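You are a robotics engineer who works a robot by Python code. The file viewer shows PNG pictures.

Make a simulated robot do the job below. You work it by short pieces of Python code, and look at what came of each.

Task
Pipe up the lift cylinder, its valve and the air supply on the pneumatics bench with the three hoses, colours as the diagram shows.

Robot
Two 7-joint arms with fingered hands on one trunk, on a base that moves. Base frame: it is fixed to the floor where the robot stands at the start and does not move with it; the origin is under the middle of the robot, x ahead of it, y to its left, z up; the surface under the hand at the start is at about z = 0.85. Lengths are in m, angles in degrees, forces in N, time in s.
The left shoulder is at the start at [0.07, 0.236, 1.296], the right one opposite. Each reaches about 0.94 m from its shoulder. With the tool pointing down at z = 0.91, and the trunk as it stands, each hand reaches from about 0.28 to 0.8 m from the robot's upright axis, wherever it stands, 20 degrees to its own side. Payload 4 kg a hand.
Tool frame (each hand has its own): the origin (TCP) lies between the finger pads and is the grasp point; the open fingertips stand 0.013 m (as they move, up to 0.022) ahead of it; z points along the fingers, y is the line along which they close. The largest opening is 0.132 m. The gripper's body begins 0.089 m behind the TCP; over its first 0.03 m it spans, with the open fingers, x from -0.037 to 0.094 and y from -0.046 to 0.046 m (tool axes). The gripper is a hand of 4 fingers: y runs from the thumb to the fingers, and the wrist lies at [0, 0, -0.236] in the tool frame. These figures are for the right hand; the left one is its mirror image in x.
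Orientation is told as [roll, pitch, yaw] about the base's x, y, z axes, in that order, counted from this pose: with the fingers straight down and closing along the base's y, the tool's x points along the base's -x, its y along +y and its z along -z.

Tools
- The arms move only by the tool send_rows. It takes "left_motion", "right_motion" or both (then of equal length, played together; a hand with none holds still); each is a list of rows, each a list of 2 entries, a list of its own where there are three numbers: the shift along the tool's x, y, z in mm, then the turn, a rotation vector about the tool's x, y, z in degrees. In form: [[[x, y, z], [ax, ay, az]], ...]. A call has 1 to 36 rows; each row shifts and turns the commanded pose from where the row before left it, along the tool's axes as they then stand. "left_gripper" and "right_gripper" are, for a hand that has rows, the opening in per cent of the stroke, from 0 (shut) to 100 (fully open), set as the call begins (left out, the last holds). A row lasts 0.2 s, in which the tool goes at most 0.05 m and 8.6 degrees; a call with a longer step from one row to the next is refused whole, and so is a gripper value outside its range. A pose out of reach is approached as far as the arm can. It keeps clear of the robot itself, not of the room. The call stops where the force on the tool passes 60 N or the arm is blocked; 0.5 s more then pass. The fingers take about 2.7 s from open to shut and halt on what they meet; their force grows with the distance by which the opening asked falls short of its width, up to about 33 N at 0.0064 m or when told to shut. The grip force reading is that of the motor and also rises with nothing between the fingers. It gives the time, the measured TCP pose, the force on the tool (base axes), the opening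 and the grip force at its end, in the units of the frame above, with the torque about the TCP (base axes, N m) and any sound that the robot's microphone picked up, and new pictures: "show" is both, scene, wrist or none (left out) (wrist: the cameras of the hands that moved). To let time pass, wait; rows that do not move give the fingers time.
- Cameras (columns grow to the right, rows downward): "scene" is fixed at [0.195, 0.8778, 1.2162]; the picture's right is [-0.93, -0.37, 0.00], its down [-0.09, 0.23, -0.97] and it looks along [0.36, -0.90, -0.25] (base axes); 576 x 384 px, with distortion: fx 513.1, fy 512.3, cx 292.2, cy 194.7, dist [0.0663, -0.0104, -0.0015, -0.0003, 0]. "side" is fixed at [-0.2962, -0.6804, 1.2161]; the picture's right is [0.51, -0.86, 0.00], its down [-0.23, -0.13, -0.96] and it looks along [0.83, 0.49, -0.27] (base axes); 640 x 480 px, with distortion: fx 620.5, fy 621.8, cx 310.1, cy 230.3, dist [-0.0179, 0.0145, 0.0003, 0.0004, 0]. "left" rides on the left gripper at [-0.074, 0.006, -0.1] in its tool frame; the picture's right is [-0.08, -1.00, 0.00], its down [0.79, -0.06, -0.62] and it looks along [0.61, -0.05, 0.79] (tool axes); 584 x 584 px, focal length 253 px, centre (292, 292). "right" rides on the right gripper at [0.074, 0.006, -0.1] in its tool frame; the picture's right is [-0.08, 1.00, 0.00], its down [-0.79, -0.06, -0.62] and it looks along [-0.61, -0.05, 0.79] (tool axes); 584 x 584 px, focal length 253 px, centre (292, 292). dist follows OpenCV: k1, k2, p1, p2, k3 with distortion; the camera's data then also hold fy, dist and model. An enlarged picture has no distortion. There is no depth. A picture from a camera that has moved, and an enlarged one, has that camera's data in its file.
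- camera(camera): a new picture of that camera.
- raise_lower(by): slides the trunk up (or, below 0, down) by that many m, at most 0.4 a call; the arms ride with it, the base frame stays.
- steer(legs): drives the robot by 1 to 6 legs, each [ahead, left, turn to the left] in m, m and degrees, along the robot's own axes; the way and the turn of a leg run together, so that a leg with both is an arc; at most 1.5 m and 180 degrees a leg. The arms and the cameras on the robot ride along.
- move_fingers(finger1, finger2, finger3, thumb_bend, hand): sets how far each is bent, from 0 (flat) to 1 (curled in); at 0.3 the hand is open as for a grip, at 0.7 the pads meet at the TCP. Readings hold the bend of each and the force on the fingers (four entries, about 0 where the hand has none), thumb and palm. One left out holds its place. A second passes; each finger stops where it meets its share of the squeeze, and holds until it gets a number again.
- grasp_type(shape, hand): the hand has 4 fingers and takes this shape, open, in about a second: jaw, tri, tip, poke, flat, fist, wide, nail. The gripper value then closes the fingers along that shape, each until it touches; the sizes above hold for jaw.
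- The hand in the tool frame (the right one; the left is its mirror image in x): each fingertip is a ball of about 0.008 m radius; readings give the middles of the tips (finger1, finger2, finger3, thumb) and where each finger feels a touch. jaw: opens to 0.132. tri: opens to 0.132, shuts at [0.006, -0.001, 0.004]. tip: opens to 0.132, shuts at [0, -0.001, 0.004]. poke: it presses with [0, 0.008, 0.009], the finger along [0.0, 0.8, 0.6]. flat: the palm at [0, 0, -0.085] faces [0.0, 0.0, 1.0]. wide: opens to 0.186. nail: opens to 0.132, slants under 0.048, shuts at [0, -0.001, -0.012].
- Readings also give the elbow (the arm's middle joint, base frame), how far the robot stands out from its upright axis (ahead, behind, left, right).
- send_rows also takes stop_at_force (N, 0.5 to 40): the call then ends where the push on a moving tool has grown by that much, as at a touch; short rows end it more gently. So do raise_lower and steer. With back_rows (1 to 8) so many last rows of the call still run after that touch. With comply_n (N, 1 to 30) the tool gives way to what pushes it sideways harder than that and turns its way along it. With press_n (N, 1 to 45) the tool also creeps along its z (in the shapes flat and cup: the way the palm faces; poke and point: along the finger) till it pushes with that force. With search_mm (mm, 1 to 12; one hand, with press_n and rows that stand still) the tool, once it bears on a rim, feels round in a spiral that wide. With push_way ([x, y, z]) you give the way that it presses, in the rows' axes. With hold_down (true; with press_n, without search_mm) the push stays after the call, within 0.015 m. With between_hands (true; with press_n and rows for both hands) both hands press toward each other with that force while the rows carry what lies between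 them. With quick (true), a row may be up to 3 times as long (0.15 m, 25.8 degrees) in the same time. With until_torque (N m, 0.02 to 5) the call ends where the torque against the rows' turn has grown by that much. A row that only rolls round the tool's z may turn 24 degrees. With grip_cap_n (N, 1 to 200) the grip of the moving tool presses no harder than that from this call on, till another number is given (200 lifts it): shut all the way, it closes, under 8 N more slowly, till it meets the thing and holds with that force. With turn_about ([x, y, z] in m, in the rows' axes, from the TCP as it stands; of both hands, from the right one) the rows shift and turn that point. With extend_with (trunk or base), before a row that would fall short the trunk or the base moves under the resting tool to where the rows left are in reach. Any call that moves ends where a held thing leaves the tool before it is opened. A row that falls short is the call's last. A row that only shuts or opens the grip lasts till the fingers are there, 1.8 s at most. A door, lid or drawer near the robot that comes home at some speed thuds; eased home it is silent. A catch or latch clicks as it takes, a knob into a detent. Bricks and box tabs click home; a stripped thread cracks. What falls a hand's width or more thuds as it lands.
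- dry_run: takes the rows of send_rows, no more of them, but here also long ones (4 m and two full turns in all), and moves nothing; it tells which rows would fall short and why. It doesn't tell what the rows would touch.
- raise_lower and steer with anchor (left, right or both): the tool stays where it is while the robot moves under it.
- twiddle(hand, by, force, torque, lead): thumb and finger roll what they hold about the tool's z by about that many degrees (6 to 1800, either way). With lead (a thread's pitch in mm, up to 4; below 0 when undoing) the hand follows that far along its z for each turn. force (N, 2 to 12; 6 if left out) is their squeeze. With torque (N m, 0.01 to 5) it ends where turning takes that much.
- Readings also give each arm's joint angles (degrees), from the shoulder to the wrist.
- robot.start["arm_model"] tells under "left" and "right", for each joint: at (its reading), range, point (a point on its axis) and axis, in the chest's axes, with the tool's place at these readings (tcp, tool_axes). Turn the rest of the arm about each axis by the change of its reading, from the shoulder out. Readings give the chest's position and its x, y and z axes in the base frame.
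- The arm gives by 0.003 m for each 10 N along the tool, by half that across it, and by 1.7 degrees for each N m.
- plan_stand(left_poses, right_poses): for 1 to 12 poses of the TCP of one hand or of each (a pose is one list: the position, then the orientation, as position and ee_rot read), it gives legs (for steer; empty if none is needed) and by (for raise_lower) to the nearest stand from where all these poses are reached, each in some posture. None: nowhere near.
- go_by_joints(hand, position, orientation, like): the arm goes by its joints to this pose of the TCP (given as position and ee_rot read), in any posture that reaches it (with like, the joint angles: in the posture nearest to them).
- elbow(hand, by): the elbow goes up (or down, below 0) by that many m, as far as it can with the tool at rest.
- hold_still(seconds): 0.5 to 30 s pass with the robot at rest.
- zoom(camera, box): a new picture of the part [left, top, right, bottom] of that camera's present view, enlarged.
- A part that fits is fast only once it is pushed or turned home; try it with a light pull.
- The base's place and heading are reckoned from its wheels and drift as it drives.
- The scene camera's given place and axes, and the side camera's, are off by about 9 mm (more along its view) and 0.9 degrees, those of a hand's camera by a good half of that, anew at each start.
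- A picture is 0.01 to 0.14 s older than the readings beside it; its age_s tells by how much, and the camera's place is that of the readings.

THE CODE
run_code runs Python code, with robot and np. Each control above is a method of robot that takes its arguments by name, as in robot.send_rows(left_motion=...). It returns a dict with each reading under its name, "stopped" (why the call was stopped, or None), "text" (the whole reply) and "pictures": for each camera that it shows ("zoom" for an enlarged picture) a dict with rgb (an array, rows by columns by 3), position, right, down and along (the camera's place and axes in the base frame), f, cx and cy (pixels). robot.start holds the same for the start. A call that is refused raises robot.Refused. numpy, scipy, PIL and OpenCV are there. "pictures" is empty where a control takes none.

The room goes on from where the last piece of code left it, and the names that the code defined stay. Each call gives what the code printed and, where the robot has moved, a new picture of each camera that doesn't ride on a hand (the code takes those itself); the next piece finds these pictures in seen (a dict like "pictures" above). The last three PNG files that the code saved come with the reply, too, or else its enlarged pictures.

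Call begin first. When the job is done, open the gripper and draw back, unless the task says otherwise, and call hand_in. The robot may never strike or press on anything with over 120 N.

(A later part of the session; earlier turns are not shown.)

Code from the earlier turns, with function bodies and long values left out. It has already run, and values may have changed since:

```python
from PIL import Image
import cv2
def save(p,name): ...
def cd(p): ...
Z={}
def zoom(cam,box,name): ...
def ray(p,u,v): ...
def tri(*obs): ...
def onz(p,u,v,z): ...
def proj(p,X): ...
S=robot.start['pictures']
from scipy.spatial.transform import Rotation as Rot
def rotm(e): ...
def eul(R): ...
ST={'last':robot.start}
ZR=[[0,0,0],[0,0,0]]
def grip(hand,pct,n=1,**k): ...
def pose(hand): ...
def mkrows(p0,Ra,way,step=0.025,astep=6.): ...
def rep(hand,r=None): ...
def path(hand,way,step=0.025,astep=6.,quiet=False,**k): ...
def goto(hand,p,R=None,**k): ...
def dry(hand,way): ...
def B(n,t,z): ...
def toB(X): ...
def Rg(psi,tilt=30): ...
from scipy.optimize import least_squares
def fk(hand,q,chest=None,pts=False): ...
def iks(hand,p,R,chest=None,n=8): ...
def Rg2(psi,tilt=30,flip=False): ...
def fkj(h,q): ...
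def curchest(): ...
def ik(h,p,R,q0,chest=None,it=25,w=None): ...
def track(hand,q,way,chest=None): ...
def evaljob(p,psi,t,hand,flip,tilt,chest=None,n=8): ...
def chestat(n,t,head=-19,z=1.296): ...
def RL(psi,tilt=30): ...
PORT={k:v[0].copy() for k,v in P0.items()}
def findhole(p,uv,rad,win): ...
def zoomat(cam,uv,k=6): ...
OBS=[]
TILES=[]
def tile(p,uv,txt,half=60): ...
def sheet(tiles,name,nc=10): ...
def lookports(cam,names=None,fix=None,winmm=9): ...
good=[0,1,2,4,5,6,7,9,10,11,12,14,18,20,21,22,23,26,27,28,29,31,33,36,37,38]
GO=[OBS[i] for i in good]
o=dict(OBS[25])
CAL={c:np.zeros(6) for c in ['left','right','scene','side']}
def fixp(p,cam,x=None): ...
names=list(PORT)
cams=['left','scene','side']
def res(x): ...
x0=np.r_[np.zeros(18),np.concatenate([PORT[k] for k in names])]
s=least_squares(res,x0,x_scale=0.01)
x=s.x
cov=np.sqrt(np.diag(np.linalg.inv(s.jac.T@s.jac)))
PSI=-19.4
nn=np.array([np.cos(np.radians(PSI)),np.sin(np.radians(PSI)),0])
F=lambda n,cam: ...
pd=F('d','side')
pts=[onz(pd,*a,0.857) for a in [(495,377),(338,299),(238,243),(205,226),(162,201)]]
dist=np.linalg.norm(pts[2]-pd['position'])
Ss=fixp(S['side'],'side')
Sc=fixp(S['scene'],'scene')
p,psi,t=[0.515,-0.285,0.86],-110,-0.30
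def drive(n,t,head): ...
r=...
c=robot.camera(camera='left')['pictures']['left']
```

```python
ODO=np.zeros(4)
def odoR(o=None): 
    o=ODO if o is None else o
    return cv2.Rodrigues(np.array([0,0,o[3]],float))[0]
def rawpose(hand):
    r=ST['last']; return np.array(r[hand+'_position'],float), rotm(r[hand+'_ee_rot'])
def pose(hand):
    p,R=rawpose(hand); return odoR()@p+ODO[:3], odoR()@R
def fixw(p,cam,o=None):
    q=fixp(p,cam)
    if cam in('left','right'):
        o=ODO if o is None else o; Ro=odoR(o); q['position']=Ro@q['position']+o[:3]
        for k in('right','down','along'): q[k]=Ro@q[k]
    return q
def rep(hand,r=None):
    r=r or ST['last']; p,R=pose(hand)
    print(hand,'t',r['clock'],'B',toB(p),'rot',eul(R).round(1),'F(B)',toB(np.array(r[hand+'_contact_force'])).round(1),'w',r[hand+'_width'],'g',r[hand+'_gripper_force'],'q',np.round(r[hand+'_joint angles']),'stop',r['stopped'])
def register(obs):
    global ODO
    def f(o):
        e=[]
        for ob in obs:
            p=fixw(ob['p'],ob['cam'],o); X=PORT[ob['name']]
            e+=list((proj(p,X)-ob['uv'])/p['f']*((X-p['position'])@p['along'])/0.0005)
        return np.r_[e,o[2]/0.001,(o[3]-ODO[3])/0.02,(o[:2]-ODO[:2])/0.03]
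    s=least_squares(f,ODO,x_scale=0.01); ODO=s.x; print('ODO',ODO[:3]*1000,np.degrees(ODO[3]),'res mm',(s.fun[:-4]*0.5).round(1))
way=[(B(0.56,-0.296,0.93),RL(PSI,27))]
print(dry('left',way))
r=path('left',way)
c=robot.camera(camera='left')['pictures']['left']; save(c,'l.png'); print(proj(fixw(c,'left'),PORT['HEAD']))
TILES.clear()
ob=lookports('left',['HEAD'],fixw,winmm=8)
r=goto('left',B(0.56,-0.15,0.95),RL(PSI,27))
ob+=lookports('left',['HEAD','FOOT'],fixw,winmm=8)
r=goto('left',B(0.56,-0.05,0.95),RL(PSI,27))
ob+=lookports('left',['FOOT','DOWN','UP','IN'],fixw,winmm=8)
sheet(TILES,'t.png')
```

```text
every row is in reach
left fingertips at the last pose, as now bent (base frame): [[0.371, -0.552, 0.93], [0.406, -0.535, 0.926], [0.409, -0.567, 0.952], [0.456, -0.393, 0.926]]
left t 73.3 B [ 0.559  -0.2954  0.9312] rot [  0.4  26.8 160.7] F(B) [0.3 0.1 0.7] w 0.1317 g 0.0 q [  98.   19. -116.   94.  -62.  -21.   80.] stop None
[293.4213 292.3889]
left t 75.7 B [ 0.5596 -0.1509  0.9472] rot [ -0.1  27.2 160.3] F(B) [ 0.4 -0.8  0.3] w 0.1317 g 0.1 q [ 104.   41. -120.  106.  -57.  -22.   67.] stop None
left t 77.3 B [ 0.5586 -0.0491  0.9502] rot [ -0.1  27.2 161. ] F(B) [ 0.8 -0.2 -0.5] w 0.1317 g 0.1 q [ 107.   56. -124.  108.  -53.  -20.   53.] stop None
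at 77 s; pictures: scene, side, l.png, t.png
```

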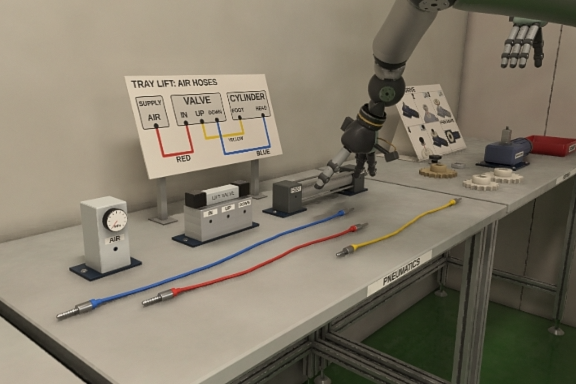

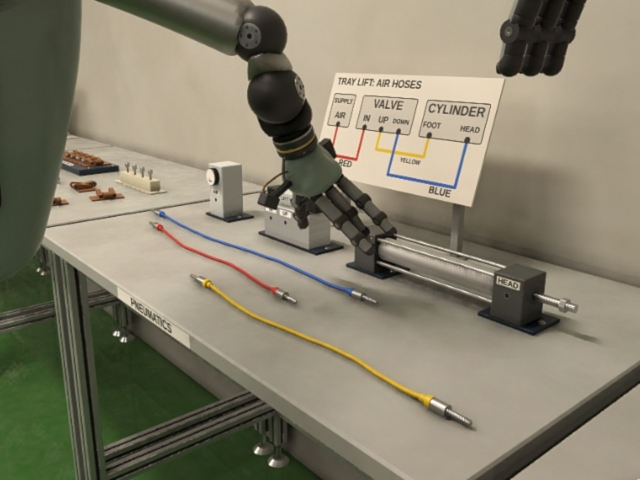

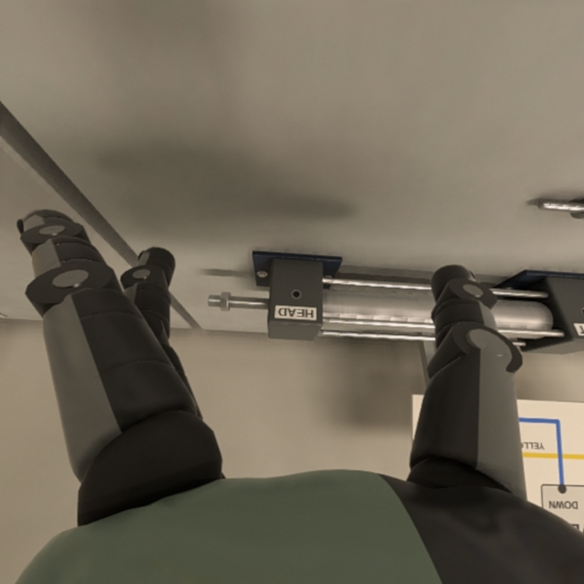

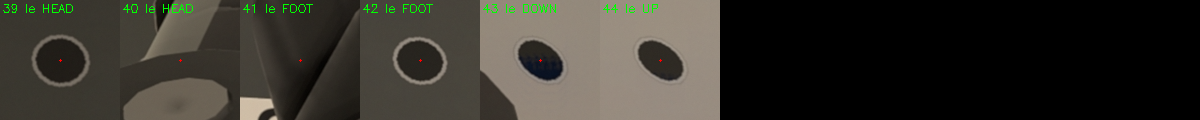

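```python
register([OBS[i] for i in (39,42,43,44)])
GP=np.array([0,-0.001,0.004])   # pinch point in the tool frame
def hd(psi): return np.array([np.cos(np.radians(psi)),np.sin(np.radians(psi)),0])
def tcpfor(g,R): return np.array(g)-R@GP
def show(cam,X,name,k=4):
    c=robot.camera(camera=cam)['pictures'][cam]
    z=zoomat(cam,proj(fixw(c,cam),X),k); z=fixw(z,cam); Z[name]=z; save(z,name+'.png'); return z
tip=np.array([0.4927,-0.3182,0.857]); psi=-111.3; TILT=16
g=tip-0.046*hd(psi); R=RL(psi,TILT)
way=[(tcpfor(g,R)+[0,0,0.12],RL(-60,TILT)),(tcpfor(g,R)+[0,0,0.09],R),(tcpfor(g,R)+[0,0,0.04],R)]
print(dry('left',way+[(tcpfor(g,R),R),(tcpfor(g,R)+[0,0,0.05],R),(B(0.6,-0.296,0.9),RL(PSI,TILT)),(B(0.645,-0.296,0.9),RL(PSI,TILT))]))
r=path('left',way,left_gripper=35)
z=show('left',tip-0.03*hd(psi),'h',2.5)
print(proj(z,tip),proj(z,tip-0.058*hd(psi)))
z=show('side',tip-0.03*hd(psi),'s',5)
print(proj(z,tip),proj(z,tip-0.058*hd(psi)))
```

```text
ODO [-2.1278 -3.0782 -1.2714] 0.0510196483124526 res mm [ 0.3 -0.  -0.1  0.1 -0.1 -0.2 -0.1 -0.2]
every row is in reach
left fingertips at the last pose, as now bent (base frame): [[0.454, -0.579, 0.908], [0.488, -0.561, 0.899], [0.495, -0.595, 0.922], [0.538, -0.42, 0.9]]
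left t 81.5 B [ 0.5723 -0.0913  0.9043] rot [ 0.5 15.9 68.7] F(B) [-0.4 -0.4  0.2] w 0.0461 g 0.0 q [ 100.   40. -126.   73.  -53.   28.  -48.] stop None
[281.7374 366.2606] [304.987  198.2287]
[386.3076 268.1852] [257.2265 212.0911]
at 81 s; pictures: scene, side, h.png, s.png
```

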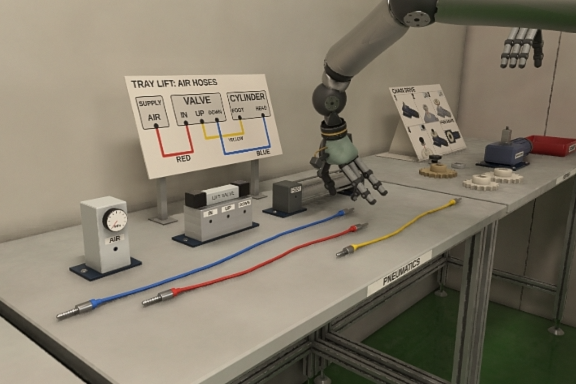

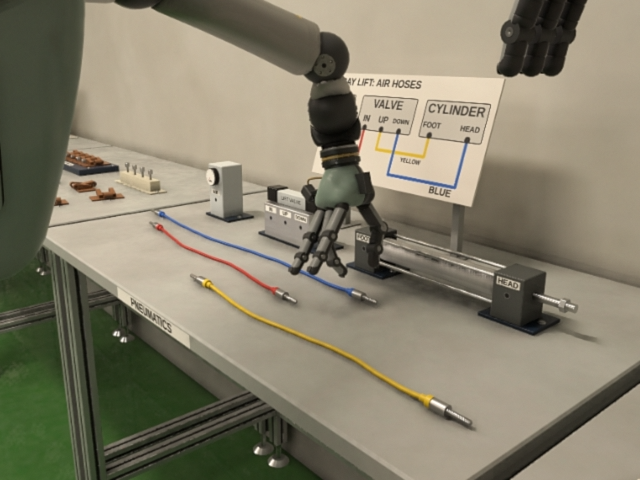

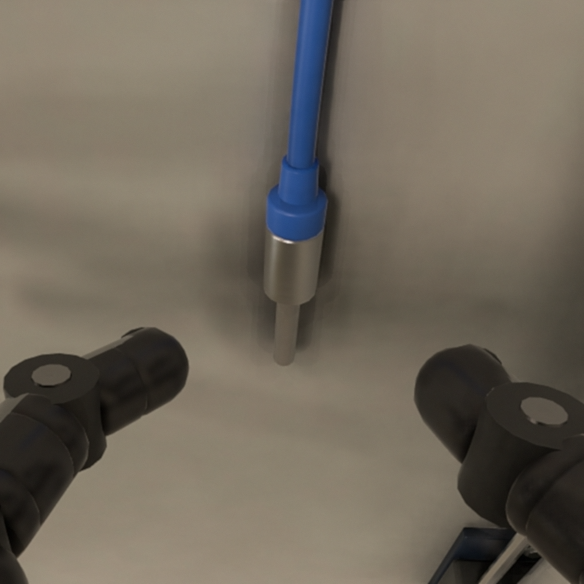

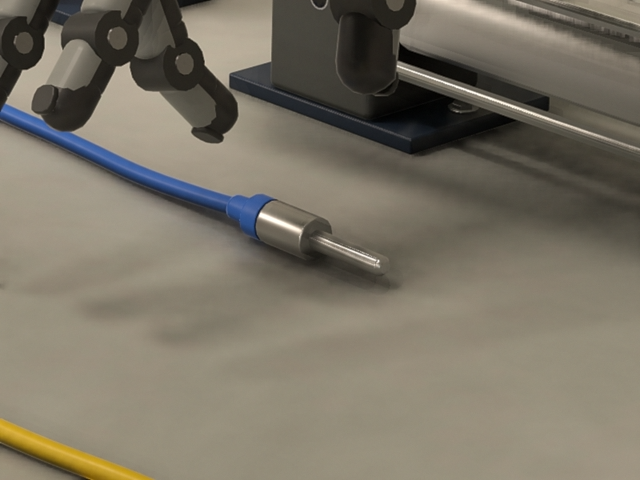

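```python
z=Z['h']; p,R=pose('left')
print([proj(z,p+R@np.array(f)).round() for f in ST['last']['left_fingertips']])
a=onz(z,284.8,356,0.857); b=onz(z,297.5,212,0.857); b2=onz(z,301,168,0.857)
print(toB(a),toB(b),np.degrees(np.arctan2(*(a-b)[[1,0]])),np.degrees(np.arctan2(*(a-b2)[[1,0]])),tri((z,284.8,356),(Z['s'],381,265)))
psi=np.degrees(np.arctan2(*(a-b2)[[1,0]])); tip=a+0.0033*hd(psi)
def fine(hand,p,R,n=2,tol=0.0006):
    for i in range(n):
        goto(hand,p,R,quiet=True)
        p1,R1=pose(hand)
        if np.linalg.norm(p1-p)<tol: break
def RLg(psi,tilt):  # levelled so that thumb and finger tips stand equally high
    return RL(psi,tilt)@Rot.from_euler('x',-1.5,degrees=True).as_matrix()
g=tip-0.045*hd(psi); R=RLg(psi,TILT)
print([ (R@np.array(f)).round(4) for f in ST['last']['left_fingertips']])
fine('left',tcpfor(g,R)+[0,0,0.014],R); rep('left')
r=goto('left',tcpfor(g,R)+[0,0,-0.004],R,step=0.002,stop_at_force=2.5)
print(r['text'])
z=show('left',g,'h',2.5); z=show('side',g,'s',5)
```

```text
[array([-320.,  285.]), array([150., 374.]), array([-202.,  489.]), array([463., 398.])]
[ 0.5711 -0.1319  0.857 ] [ 0.5709 -0.0822  0.857 ] -109.25963316931282 -109.18188709715385 (array([ 0.4948, -0.3151,  0.8564]), [0.0004, 0.0004])
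[array([-0.0865,  0.0568,  0.0065]), array([-0.03  ,  0.0086, -0.0045]), array([-0.1011,  0.0152,  0.0179]), array([ 0.031 , -0.0119, -0.0036])]
left t 82.9 B [ 0.5698 -0.0896  0.8736] rot [ 1.4 16.  70.9] F(B) [ 0.4  0.1 -0.3] w 0.0461 g 0.0 q [  96.   39. -125.   70.  -51.   28.  -47.] stop None
STOPPED stopped in row 7 (left hand): the force on the tool changed by as much as was asked; the commanded pose now lies on the row's line, as far along as the tool got
left t 84.8 B [ 0.57   -0.0891  0.8641] rot [ 1.4 16.1 70.9] F(B) [-0.4 -0.1  1.4] w 0.0461 g 0.1 q [  94.   39. -125.   69.  -50.   27.  -48.] stop stopped in row 7 (left hand): the force on the tool changed by as much as was asked; the commanded pose now lies on the row's line, as far along as the tool got
clock: 84.8
left_position: [0.5099, -0.2707, 0.8654]
left_ee_rot: [1.4, 16.1, 70.8]
left_contact_force: [-0.4, 0.0, 1.4]
left_moment: [-0.04, -0.01, 0.02]
left_width: 0.0461
left_gripper_force: 0.1
left_shape: tip
left_bend: [0.02, 0.56, 0.02, 0.56]
left_finger forces: [0.0, 0.0, 0.0, 0.0, 0.7, 0.0]
left_fingertips: [[-0.0224, 0.1007, -0.0106], [0.0004, 0.031, 0.0056], [0.0231, 0.1007, -0.0094], [0.0, -0.0333, 0.0029]]
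left_touch: [-, -, -, [-0.0061, -0.0362, 0.0139]]
left_joint angles: [94.2, 38.7, -125.3, 68.7, -50.0, 27.4, -47.7]
left_elbow: [0.3245, -0.0341, 1.2966]
right_position: [0.1371, -0.6407, 1.2114]
right_ee_rot: [0.0, 0.1, -25.3]
right_contact_force: [-0.4, 0.4, 0.1]
right_moment: [-0.02, 0.0, 0.0]
right_width: 0.132
right_gripper_force: 0.0
right_shape: jaw
right_bend: [0.3, 0.3, 0.3, 0.3]
right_finger forces: [0.0, 0.0, 0.0, 0.0, 0.0, 0.0]
right_fingertips: [[0.023, 0.0743, 0.005], [-0.0008, 0.0745, 0.0048], [-0.023, 0.0739, 0.0052], [0.0, -0.075, 0.0043]]
right_joint angles: [-27.1, 146.4, 50.9, 117.4, -68.8, 44.5, 74.3]
right_elbow: [-0.1507, -0.7406, 1.5546]
left joints allow a turn about the tool's z of: [130.0, -240.0]
trunk travel left (down, up): [-0.774, 0.166]
robot x, y, heading: [-0.1805, -0.2712, -25.0]
stands out: [0.696, 0.288, 0.514, 0.487]
chest position: [-0.177, -0.2758, 1.2947]
chest axes: [[0.9041, -0.4272, -0.0036], [0.4272, 0.9041, -0.0004], [0.0034, -0.0012, 1.0]]
stopped in row 7 (left hand): the force on the tool changed by as much as was asked; the commanded pose now lies on the row's line, as far along as the tool got
at 85 s; pictures: scene, side, h.png, s.png
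```

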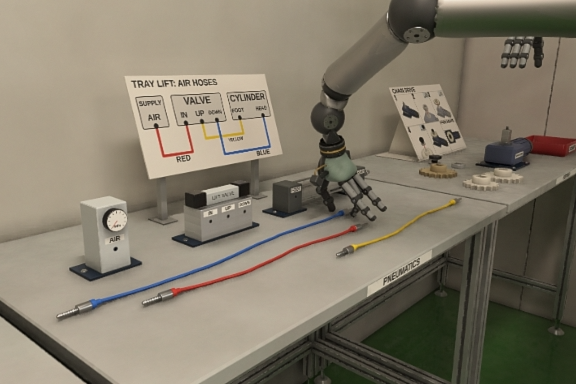

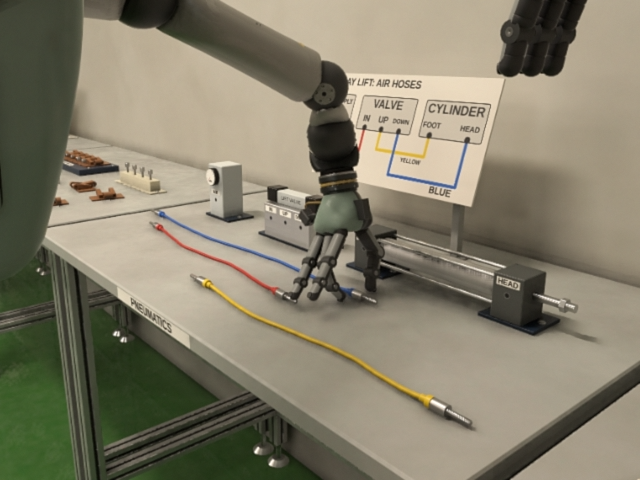

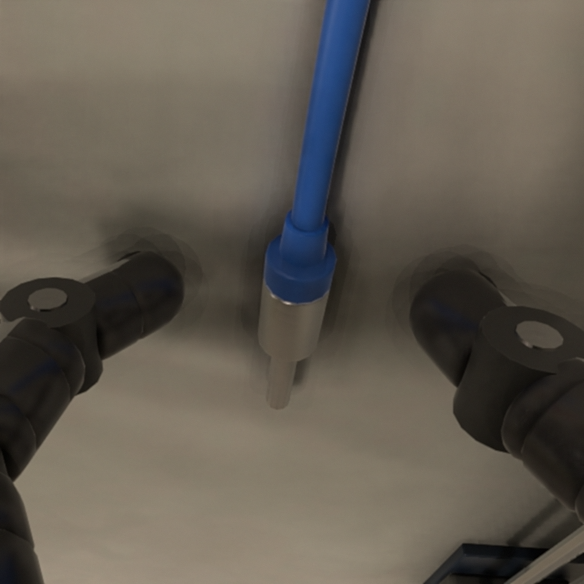

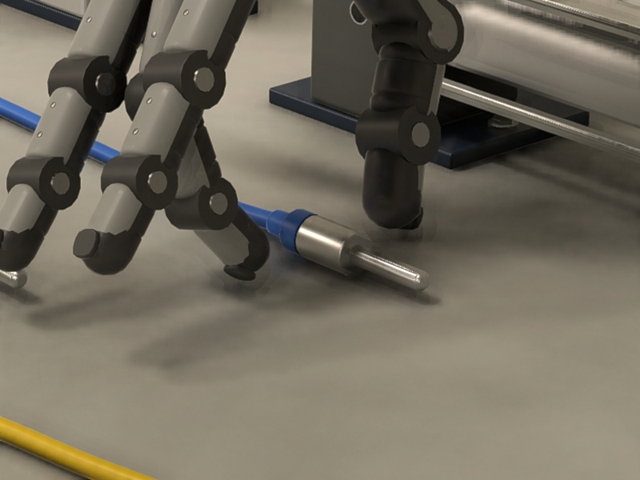

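```python
def fing(hand='left'):
    r=ST['last']; print('  tips',r[hand+'_fingertips'][1],r[hand+'_fingertips'][3],'ff',r[hand+'_finger forces'],'touch',r.get(hand+'_touch'),'bend',r[hand+'_bend'])
    if 'sound' in r['text']: print([l for l in r['text'].split('\n') if 'sound' in l])
r=grip('left',0,1); r=grip('left',0,3); rep('left'); fing()
z=show('side',g,'s0',6)
p,R=pose('left')
r=goto('left',p+[0,0,0.03],R,step=0.006); fing()
z=show('left',g+[0,0,0.03],'h',3); z=show('side',g+[0,0,0.03],'s',6)
```

```text
left t 88.1 B [ 0.5722 -0.0894  0.8694] rot [ 1.3 16.2 70.8] F(B) [-0.9  0.3 10.4] w 0.0074 g 32.5 q [  94.   39. -125.   69.  -50.   28.  -48.] stop None
  tips [0.0003, 0.0057, 0.0028] [-0.0001, -0.0077, -0.0002] ff [0.0, 27.3, 0.0, 0.0, 26.5, 0.0] touch [None, [-0.0032, 0.0028, 0.0099], None, [-0.0022, -0.0093, 0.0101]] bend [0.15, 0.72, 0.23, 0.68]
STOPPED stopped in row 5 (left hand): the held thing left the tool; the commanded pose is now the measured one
left t 89.5 B [ 0.5721 -0.0904  0.8855] rot [ 1.6 16.1 70.9] F(B) [0.  0.  0.2] w 0.0002 g 1.2 q [  97.   39. -125.   70.  -52.   28.  -48.] stop stopped in row 5 (left hand): the held thing left the tool; the commanded pose is now the measured one
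  tips [-0.0006, 0.0054, 0.0058] [0.0, -0.0098, 0.0037] ff [0.0, 0.1, 0.0, 0.1, 0.1, 0.0] touch None bend [0.06, 0.71, 0.02, 0.69]
at 90 s; pictures: scene, side, s0.png, h.png, s.png
```

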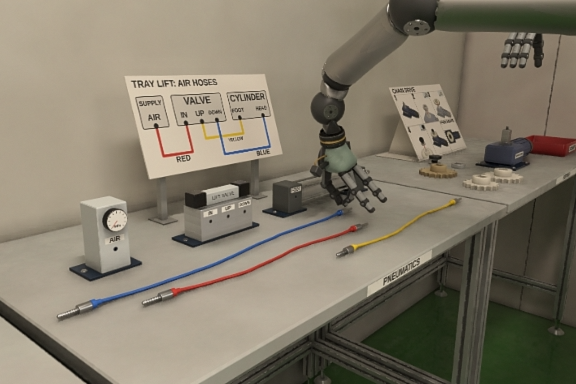

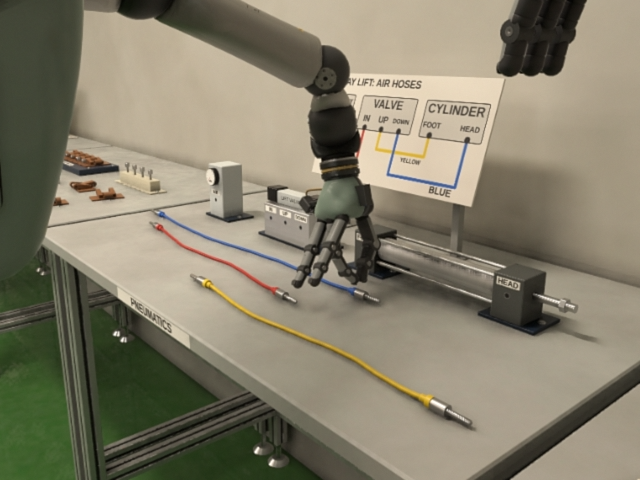

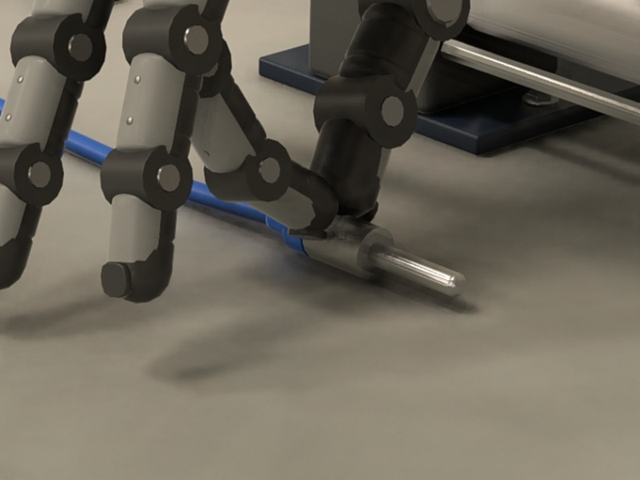

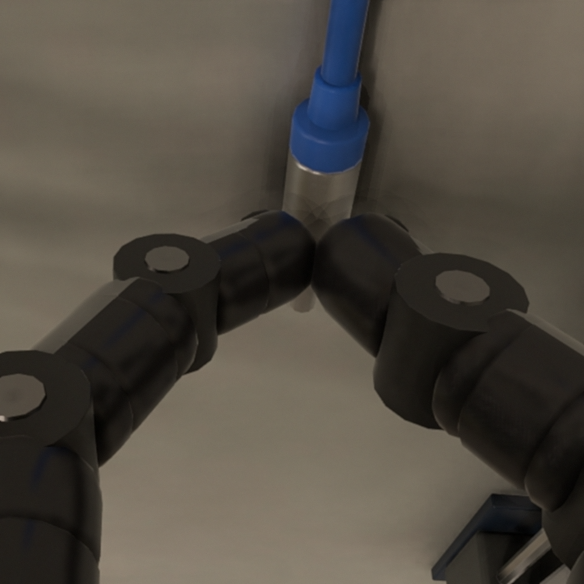

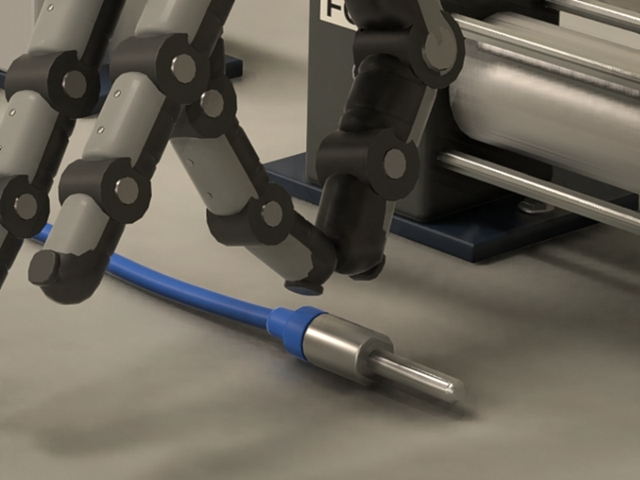

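```python
p,R=pose('left')
r=goto('left',B(0.52,-0.09,0.95),RL(-153,18),left_gripper=11)
ims=[]
for sh in ['tip','nail']:
    if sh=='nail': ST['last']=robot.grasp_type(shape=sh,hand='left')
    for pct in [19,10]:
        grip('left',pct,1); grip('left',pct,3); print(sh,ST['last']['left_width']); fing()
        p,R=pose('left'); z=show('side',p,'tmp',8); im=np.asarray(z['rgb']).copy()
        for i in (1,3):
            u=proj(z,p+R@np.array(ST['last']['left_fingertips'][i])); cv2.circle(im,(int(u[0]),int(u[1])),3,(0,255,0),-1)
        ims.append(im)
print('px per mm',z['f']/((p-z['position'])@z['along'])/1000)
Image.fromarray(np.vstack([np.hstack(ims[:2]),np.hstack(ims[2:])])).save('tmp.png')
```

```text
left t 91.6 B [ 0.5193 -0.0908  0.9516] rot [-0.3 17.7 26.9] F(B) [ 0.6 -0.7 -0.1] w 0.0144 g 0.0 q [ 106.   38. -128.   76.  -66.   36.  -90.] stop None
tip 0.0244
  tips [-0.0001, 0.0203, 0.005] [0.0001, -0.0219, 0.0033] ff [0.1, 0.0, 0.0, 0.0, 0.0, 0.0] touch None bend [0.01, 0.63, 0.02, 0.63]
tip 0.0134
  tips [-0.0002, 0.0142, 0.0049] [-0.0001, -0.0158, 0.0028] ff [0.1, 0.1, 0.1, 0.0, 0.0, 0.1] touch None bend [0.02, 0.66, 0.01, 0.66]
nail 0.0256
  tips [0.0001, 0.0201, -0.0103] [-0.0004, -0.0228, -0.0131] ff [0.1, 0.1, 0.0, 0.0, 0.0, 0.0] touch None bend [0.02, 0.68, 0.01, 0.51]
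nail 0.0137
  tips [-0.0005, 0.0134, -0.0109] [-0.0003, -0.0166, -0.0133] ff [0.0, 0.0, 0.0, 0.0, 0.0, 0.0] touch None bend [0.01, 0.72, 0.03, 0.55]
px per mm 5.490569948738789
at 102 s; pictures: scene, side, tmp.png
```

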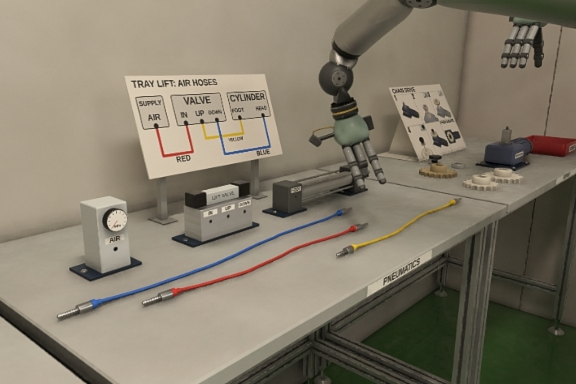

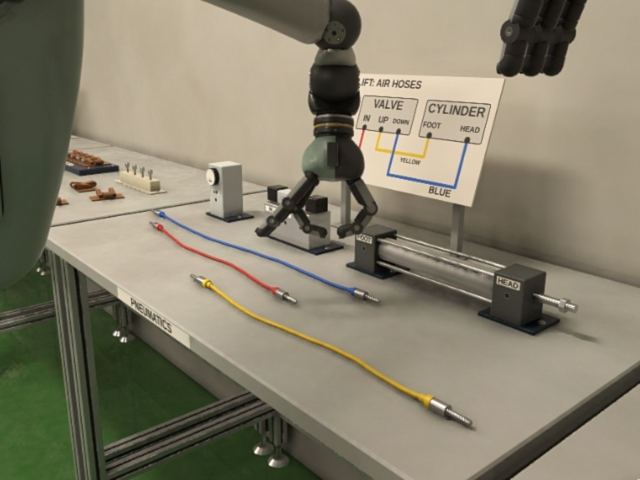

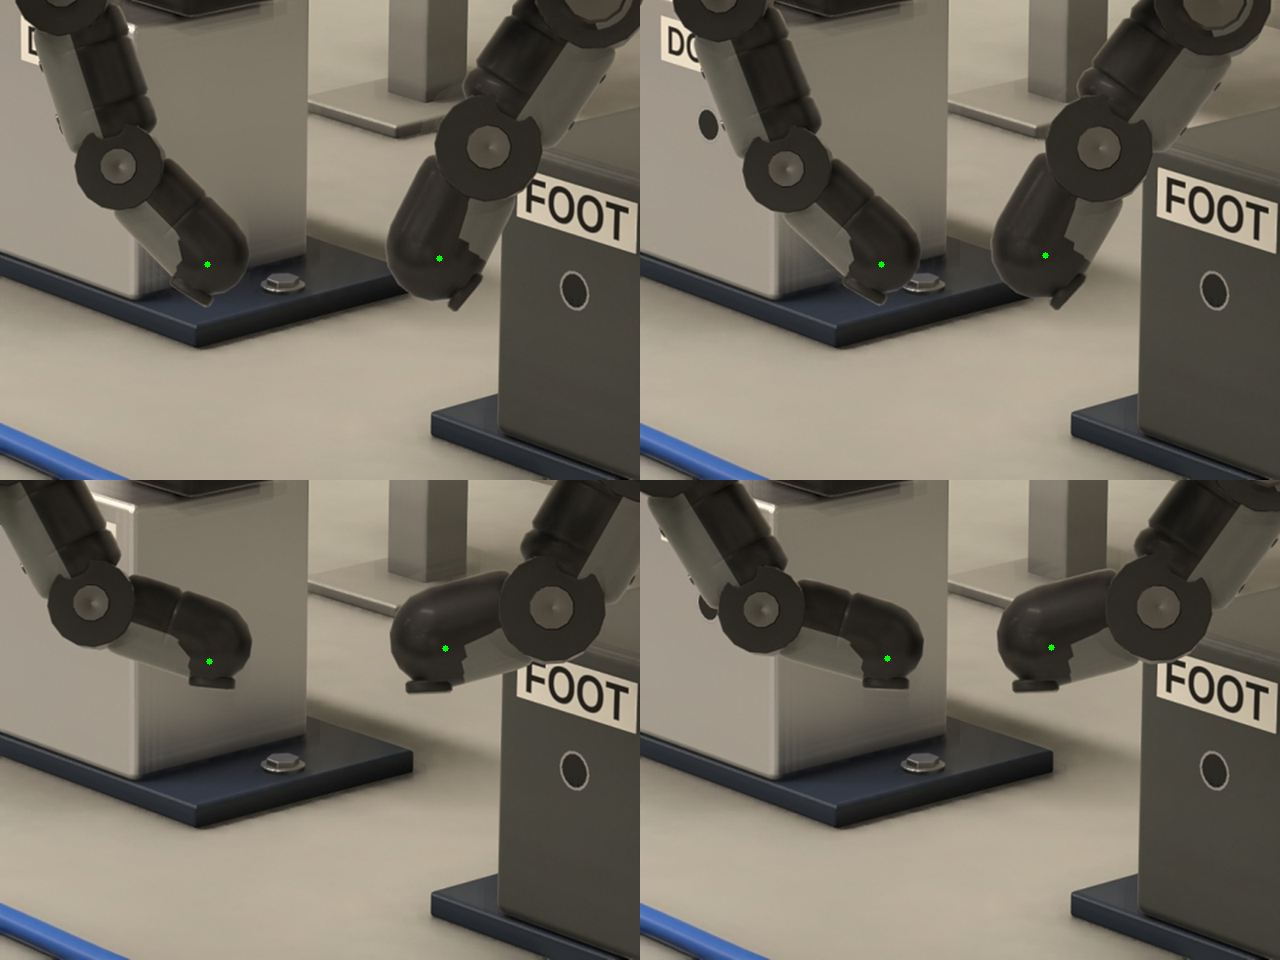

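```python
ST['last']=robot.grasp_type(shape='tip',hand='left')
g=tip-0.045*hd(psi); R=RL(psi,TILT)
r=goto('left',tcpfor(g,R)+[0,0,0.035],R,left_gripper=20)
z=show('left',tip-0.03*hd(psi),'h',2.5)
print(proj(z,tip),proj(z,tip-0.058*hd(psi)))
```

```text
left t 104.7 B [ 0.5695 -0.0891  0.8953] rot [ 0.2 16.1 70.9] F(B) [-0.2  0.2 -0.2] w 0.036 g 3.9 q [  94.   43. -115.   72.  -59.   22.  -51.] stop None
[280.8572 365.5271] [306.4088 198.6728]
at 105 s; pictures: scene, side, h.png
```

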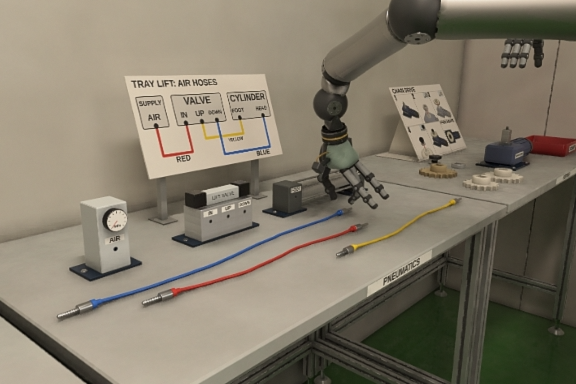

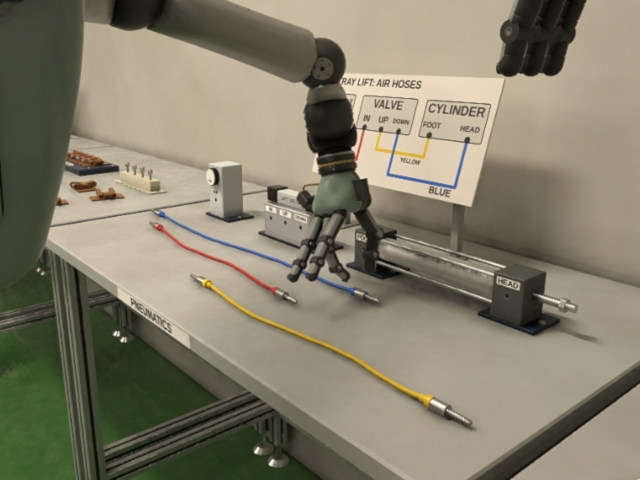

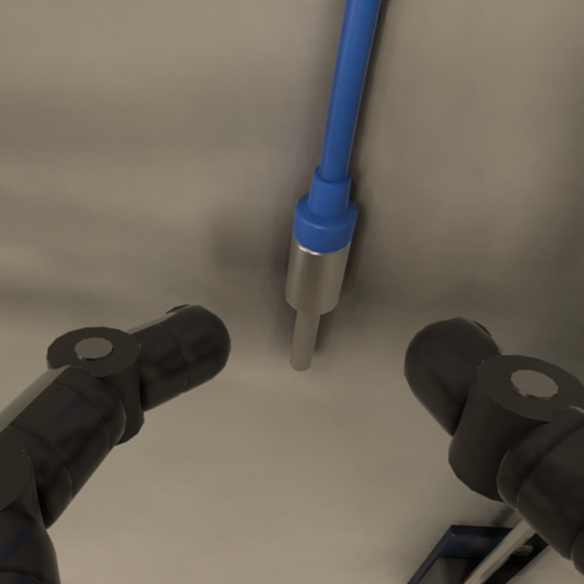

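```python
def plug_from(z,a,b):
    a=onz(z,*a,0.857); b=onz(z,*b,0.857); psi=np.degrees(np.arctan2(*(a-b)[[1,0]])); return a+0.0033*hd(psi),psi
tip,psi=plug_from(Z['h'],(301,361),(332,178)); print(toB(tip),psi)
g=tip-0.046*hd(psi); R=RL(psi,TILT)
fine('left',tcpfor(g,R)+[0,0,0.012],R); grip('left',17,2); rep('left')
r=goto('left',tcpfor(g,R)+[0,0,-0.004],R,step=0.002,stop_at_force=3); fing()
dn=(R.T@[0,0,-1.]).tolist()
r=robot.send_rows(left_motion=[ZR]*5,press_n=3,push_way=dn); ST['last']=r; rep('left'); fing()
r=robot.send_rows(left_motion=[ZR]*8,press_n=3,push_way=dn,left_gripper=0,grip_cap_n=6); ST['last']=r; rep('left'); fing()
r=grip('left',0,3); rep('left'); fing()
z=show('side',g,'s0',6)
p,R=pose('left')
r=goto('left',p+[0,0,0.016],R,step=0.004); fing()
z=show('left',g+[0,0,0.016],'h',3); z=show('side',g+[0,0,0.016],'s',6)
```

```text
[ 0.5767 -0.1358  0.857 ] -108.33908158960911
left t 107.1 B [ 0.5735 -0.0875  0.8732] rot [ 0.  15.9 71.9] F(B) [0.3 0.7 0.3] w 0.023 g 0.0 q [  91.   42. -115.   70.  -57.   21.  -51.] stop None
STOPPED stopped in row 8 (left hand): the force on the tool changed by as much as was asked; the commanded pose now lies on the row's line, as far along as the tool got
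left t 109.2 B [ 0.5757 -0.0858  0.8642] rot [-0.1 15.9 71.9] F(B) [-0.6  0.7  1.7] w 0.0231 g 0.0 q [  90.   41. -115.   68.  -56.   21.  -51.] stop stopped in row 8 (left hand): the force on the tool changed by as much as was asked; the commanded pose now lies on the row's line, as far along as the tool got
  tips [0.0009, 0.0187, 0.0047] [0.0007, -0.02, 0.0025] ff [0.0, 0.0, 0.1, 0.1, 0.7, 0.0] touch [None, None, None, [-0.0063, -0.0227, 0.0147]] bend [0.05, 0.63, 0.04, 0.63]
left t 110.5 B [ 0.576  -0.0859  0.864 ] rot [-0.4 15.9 71.8] F(B) [0.3 0.3 3.5] w 0.0224 g 0.0 q [  90.   41. -115.   68.  -56.   21.  -51.] stop None
  tips [0.0009, 0.0187, 0.0047] [-0.0009, -0.02, 0.0029] ff [0.1, 0.0, 0.1, 0.0, 3.4, 0.0] touch [None, None, None, [-0.0062, -0.0233, 0.0136]] bend [0.05, 0.63, 0.04, 0.63]
left t 113.2 B [ 0.5756 -0.0861  0.8641] rot [-0.3 15.9 71.8] F(B) [1.  0.  3.4] w 0.0088 g 6.1 q [  90.   41. -115.   68.  -56.   21.  -51.] stop None
  tips [0.0002, 0.0106, 0.0049] [0.0003, -0.0141, 0.0032] ff [0.3, 5.8, 0.0, 0.1, 8.7, 0.0] touch [[-0.0246, 0.0839, 0.009], [-0.0004, 0.0061, 0.0063], None, [-0.0032, -0.0097, 0.0084]] bend [0.18, 0.68, 0.25, 0.67]
left t 113.8 B [ 0.5757 -0.0862  0.8641] rot [-0.3 15.9 71.8] F(B) [ 0.9 -0.1  2.2] w 0.0087 g 5.5 q [  90.   41. -115.   68.  -56.   21.  -51.] stop None
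  tips [0.0002, 0.0106, 0.0049] [0.0003, -0.0141, 0.0032] ff [0.3, 5.9, 0.1, 0.0, 8.2, 0.1] touch [[-0.0246, 0.084, 0.0087], [-0.0008, 0.0058, 0.0058], None, [-0.0025, -0.0095, 0.0077]] bend [0.18, 0.68, 0.26, 0.67]
left t 115.1 B [ 0.5748 -0.0876  0.8781] rot [-0.1 15.8 71.9] F(B) [ 0.5  0.4 -0.9] w 0.0085 g 5.9 q [  92.   42. -115.   70.  -58.   22.  -51.] stop None
  tips [0.0002, 0.0106, 0.0049] [0.0003, -0.0141, 0.0032] ff [0.1, 5.8, 0.0, 0.0, 5.7, 0.1] touch [None, [-0.0009, 0.0057, 0.0063], None, [-0.001, -0.0066, 0.0053]] bend [0.18, 0.68, 0.26, 0.67]
at 115 s; pictures: scene, side, s0.png, h.png, s.png
```

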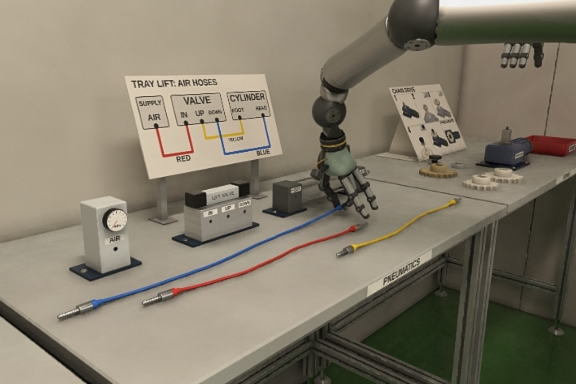

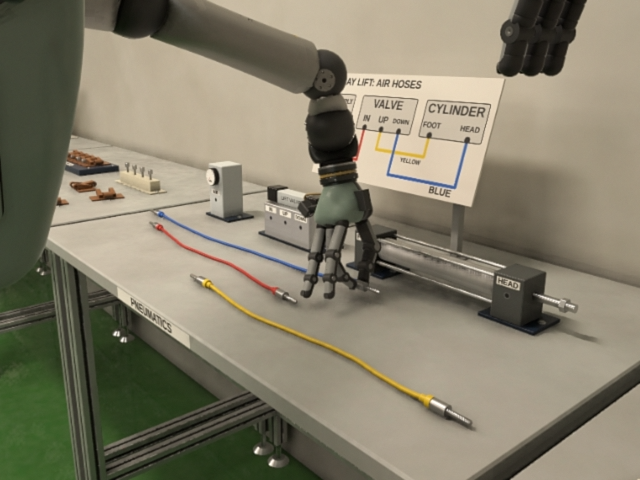

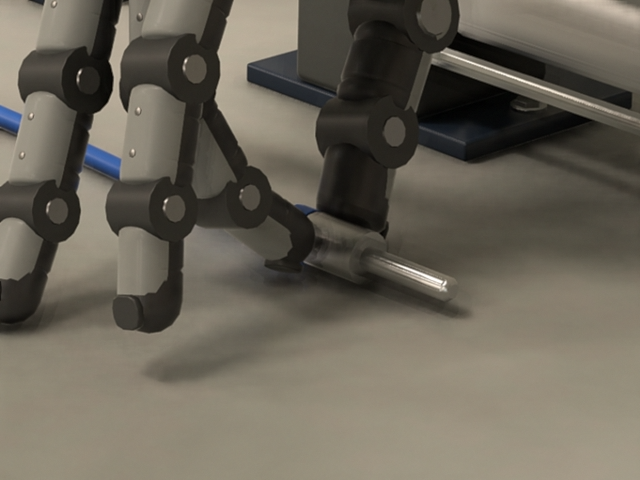

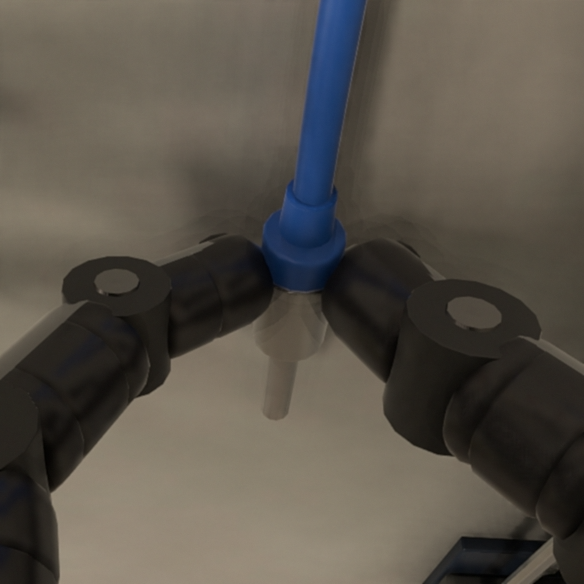

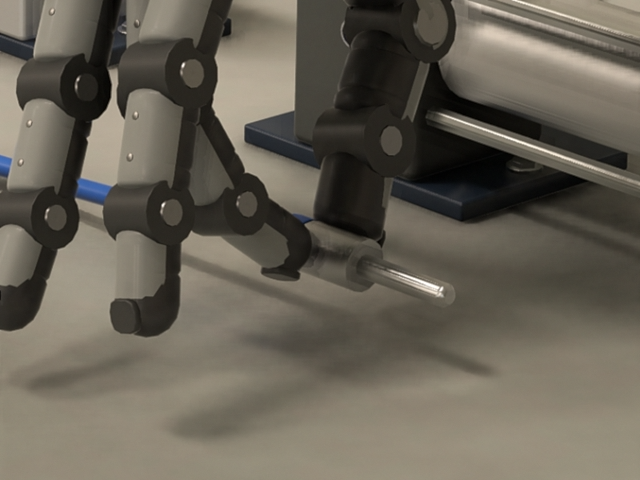

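```python
ims=[]
for cap in [10,15]:
    r=grip('left',0,4,grip_cap_n=cap); rep('left'); fing(); print(r['left_fingertips'])
    if r['stopped']: break
p,R=pose('left')
z=show('left',p,'h',3); z=show('side',p,'s',6); z=show('scene',p,'c',6)
```

```text
left t 115.9 B [ 0.5749 -0.0876  0.8781] rot [-0.1 15.8 71.9] F(B) [0.4 0.  0.2] w 0.0063 g 10.1 q [  92.   42. -115.   70.  -58.   22.  -51.] stop None
  tips [0.0002, 0.0106, 0.0049] [-0.0001, -0.0127, 0.004] ff [0.1, 8.9, 0.1, 0.0, 8.8, 0.0] touch [None, [-0.0009, 0.006, 0.0069], None, [-0.0008, -0.007, 0.0061]] bend [0.18, 0.68, 0.27, 0.68]
[[-0.0236, 0.0846, 0.0021], [0.0002, 0.0106, 0.0049], [0.0232, 0.077, 0.0039], [-0.0001, -0.0127, 0.004]]
left t 116.8 B [ 0.5749 -0.0876  0.8781] rot [-0.1 15.8 71.9] F(B) [-0.1 -0.  -0.6] w 0.006 g 14.7 q [  92.   42. -115.   70.  -58.   22.  -51.] stop None
  tips [0.0002, 0.0106, 0.0049] [-0.0001, -0.0127, 0.004] ff [0.0, 13.1, 0.0, 0.1, 12.9, 0.0] touch [None, [-0.002, 0.0064, 0.0054], None, [-0.0004, -0.007, 0.006]] bend [0.18, 0.69, 0.27, 0.68]
[[-0.0236, 0.0846, 0.0021], [0.0002, 0.0106, 0.0049], [0.0234, 0.078, 0.0044], [-0.0001, -0.0127, 0.004]]
at 117 s; pictures: scene, side, h.png, s.png, c.png
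```

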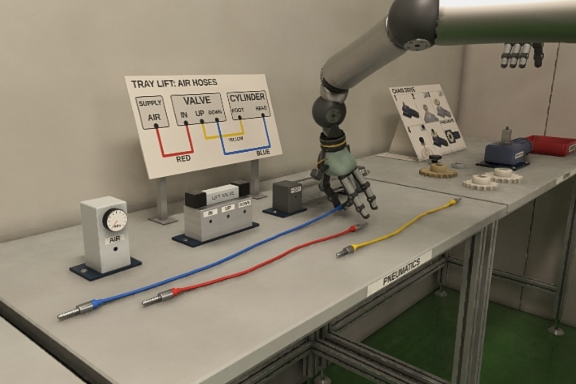

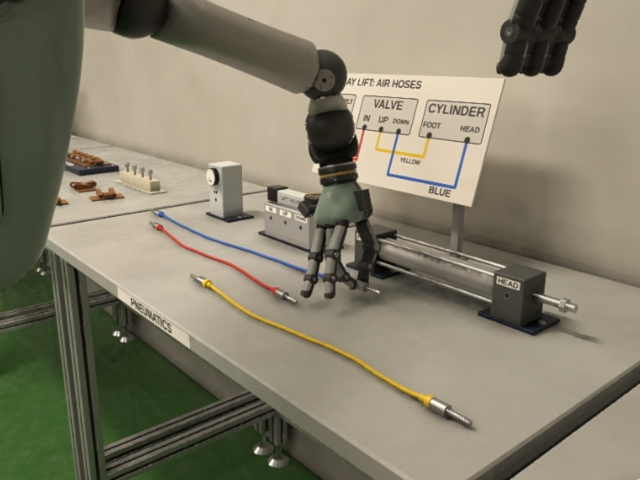

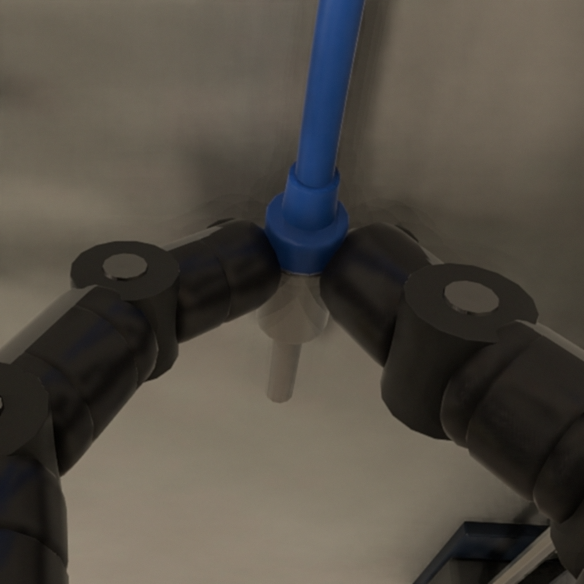

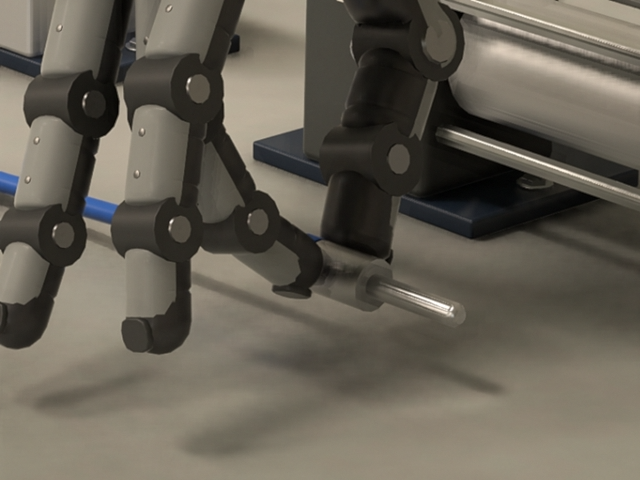

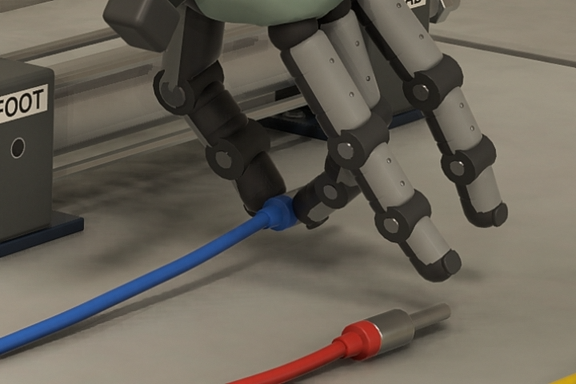

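```python
H=toB(PORT['HEAD'])
way=[(B(0.57,-0.11,0.895),RL(-108,TILT)),(B(0.56,-0.22,0.90),RL(-85,TILT)),(B(0.57,-0.29,0.90),RL(-45,TILT)),(B(0.592,H[1],0.90),RL(PSI,TILT))]
r=path('left',way,step=0.012,astep=4); fing()
p,R=pose('left'); X=p+0.035*nn
z=show('left',X,'h',3); z=show('side',X,'s',6); z=show('scene',X,'c',6)
for k in 'hsc': print(k,proj(Z[k],PORT['HEAD']))
```

```text
STOPPED stopped in row 29 (left hand): the held thing left the tool; the commanded pose is now the measured one
left t 123.0 B [ 0.5834 -0.2942  0.9035] rot [  0.3  15.9 151.4] F(B) [0.5 0.2 0.5] w 0.0 g 10.6 q [ 85.  20. -97.  76. -70. -15.  51.] stop stopped in row 29 (left hand): the held thing left the tool; the commanded pose is now the measured one
  tips [0.0007, 0.0063, 0.006] [0.0001, -0.009, 0.0041] ff [0.0, 0.0, 0.1, 0.1, 0.0, 0.0] touch None bend [0.06, 0.71, 0.03, 0.7]
h [292.0832 342.4814]
s [429.3784 236.5762]
c [218.5899 197.1605]
at 123 s; pictures: scene, side, h.png, s.png, c.png
```

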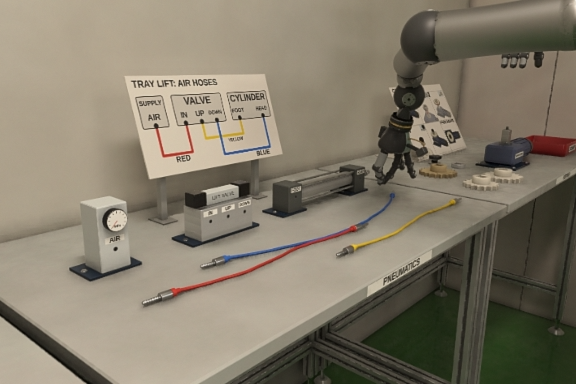

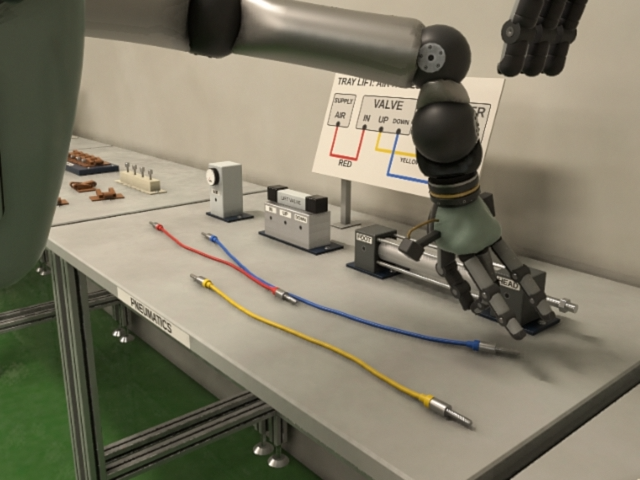

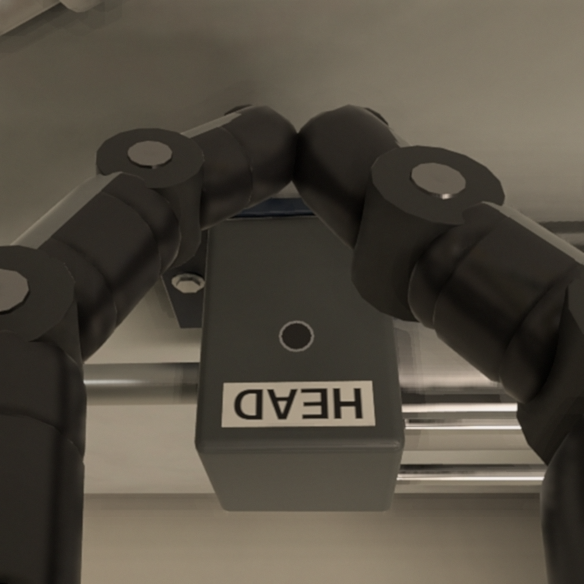

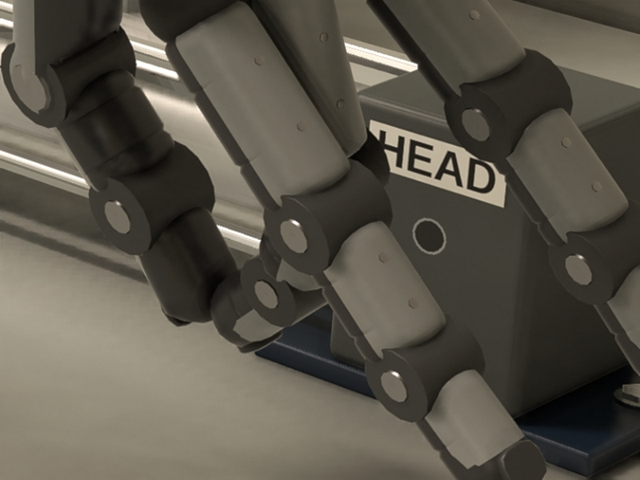

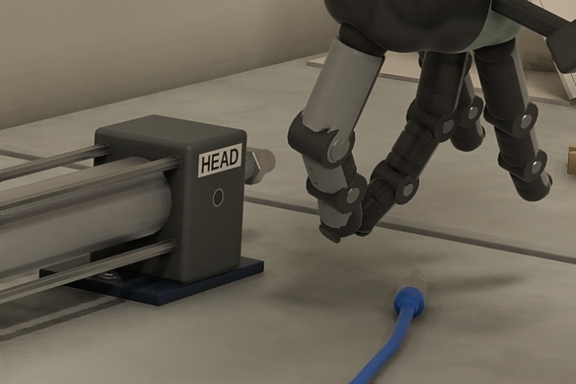

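```python
r=goto('left',B(0.56,-0.29,0.97),RL(-50,5),left_gripper=30)
ST['last']=robot.grasp_type(shape='nail',hand='left')
r=goto('left',B(0.55,-0.32,0.93),RL(-70,0),left_gripper=25)
def zb(cam,box,name):
    z=fixw(robot.zoom(camera=cam,box=box)['pictures']['zoom'],cam); Z[name]=z; save(z,name+'.png'); return z
zb('side',[190,210,330,315],'s')
zb('scene',[180,160,420,320],'c')
c=robot.camera(camera='left')['pictures']['left']; Z['h']=fixw(c,'left'); save(c,'h.png')
```

```text
left t 124.5 B [ 0.5604 -0.2923  0.9673] rot [  0.3   4.9 129.9] F(B) [-0.2 -0.5 -0.3] w 0.0394 g 0.0 q [  98.   17. -107.   74.  -74.    9.   33.] stop None
left t 126.8 B [ 0.55   -0.3187  0.9313] rot [ -0.2  -0.2 110.3] F(B) [ 0.8 -0.2 -0.8] w 0.0673 g 0.1 q [  97.    7. -116.   65.  -71.   16.   14.] stop None
at 127 s; pictures: scene, side, s.png, c.png, h.png
```

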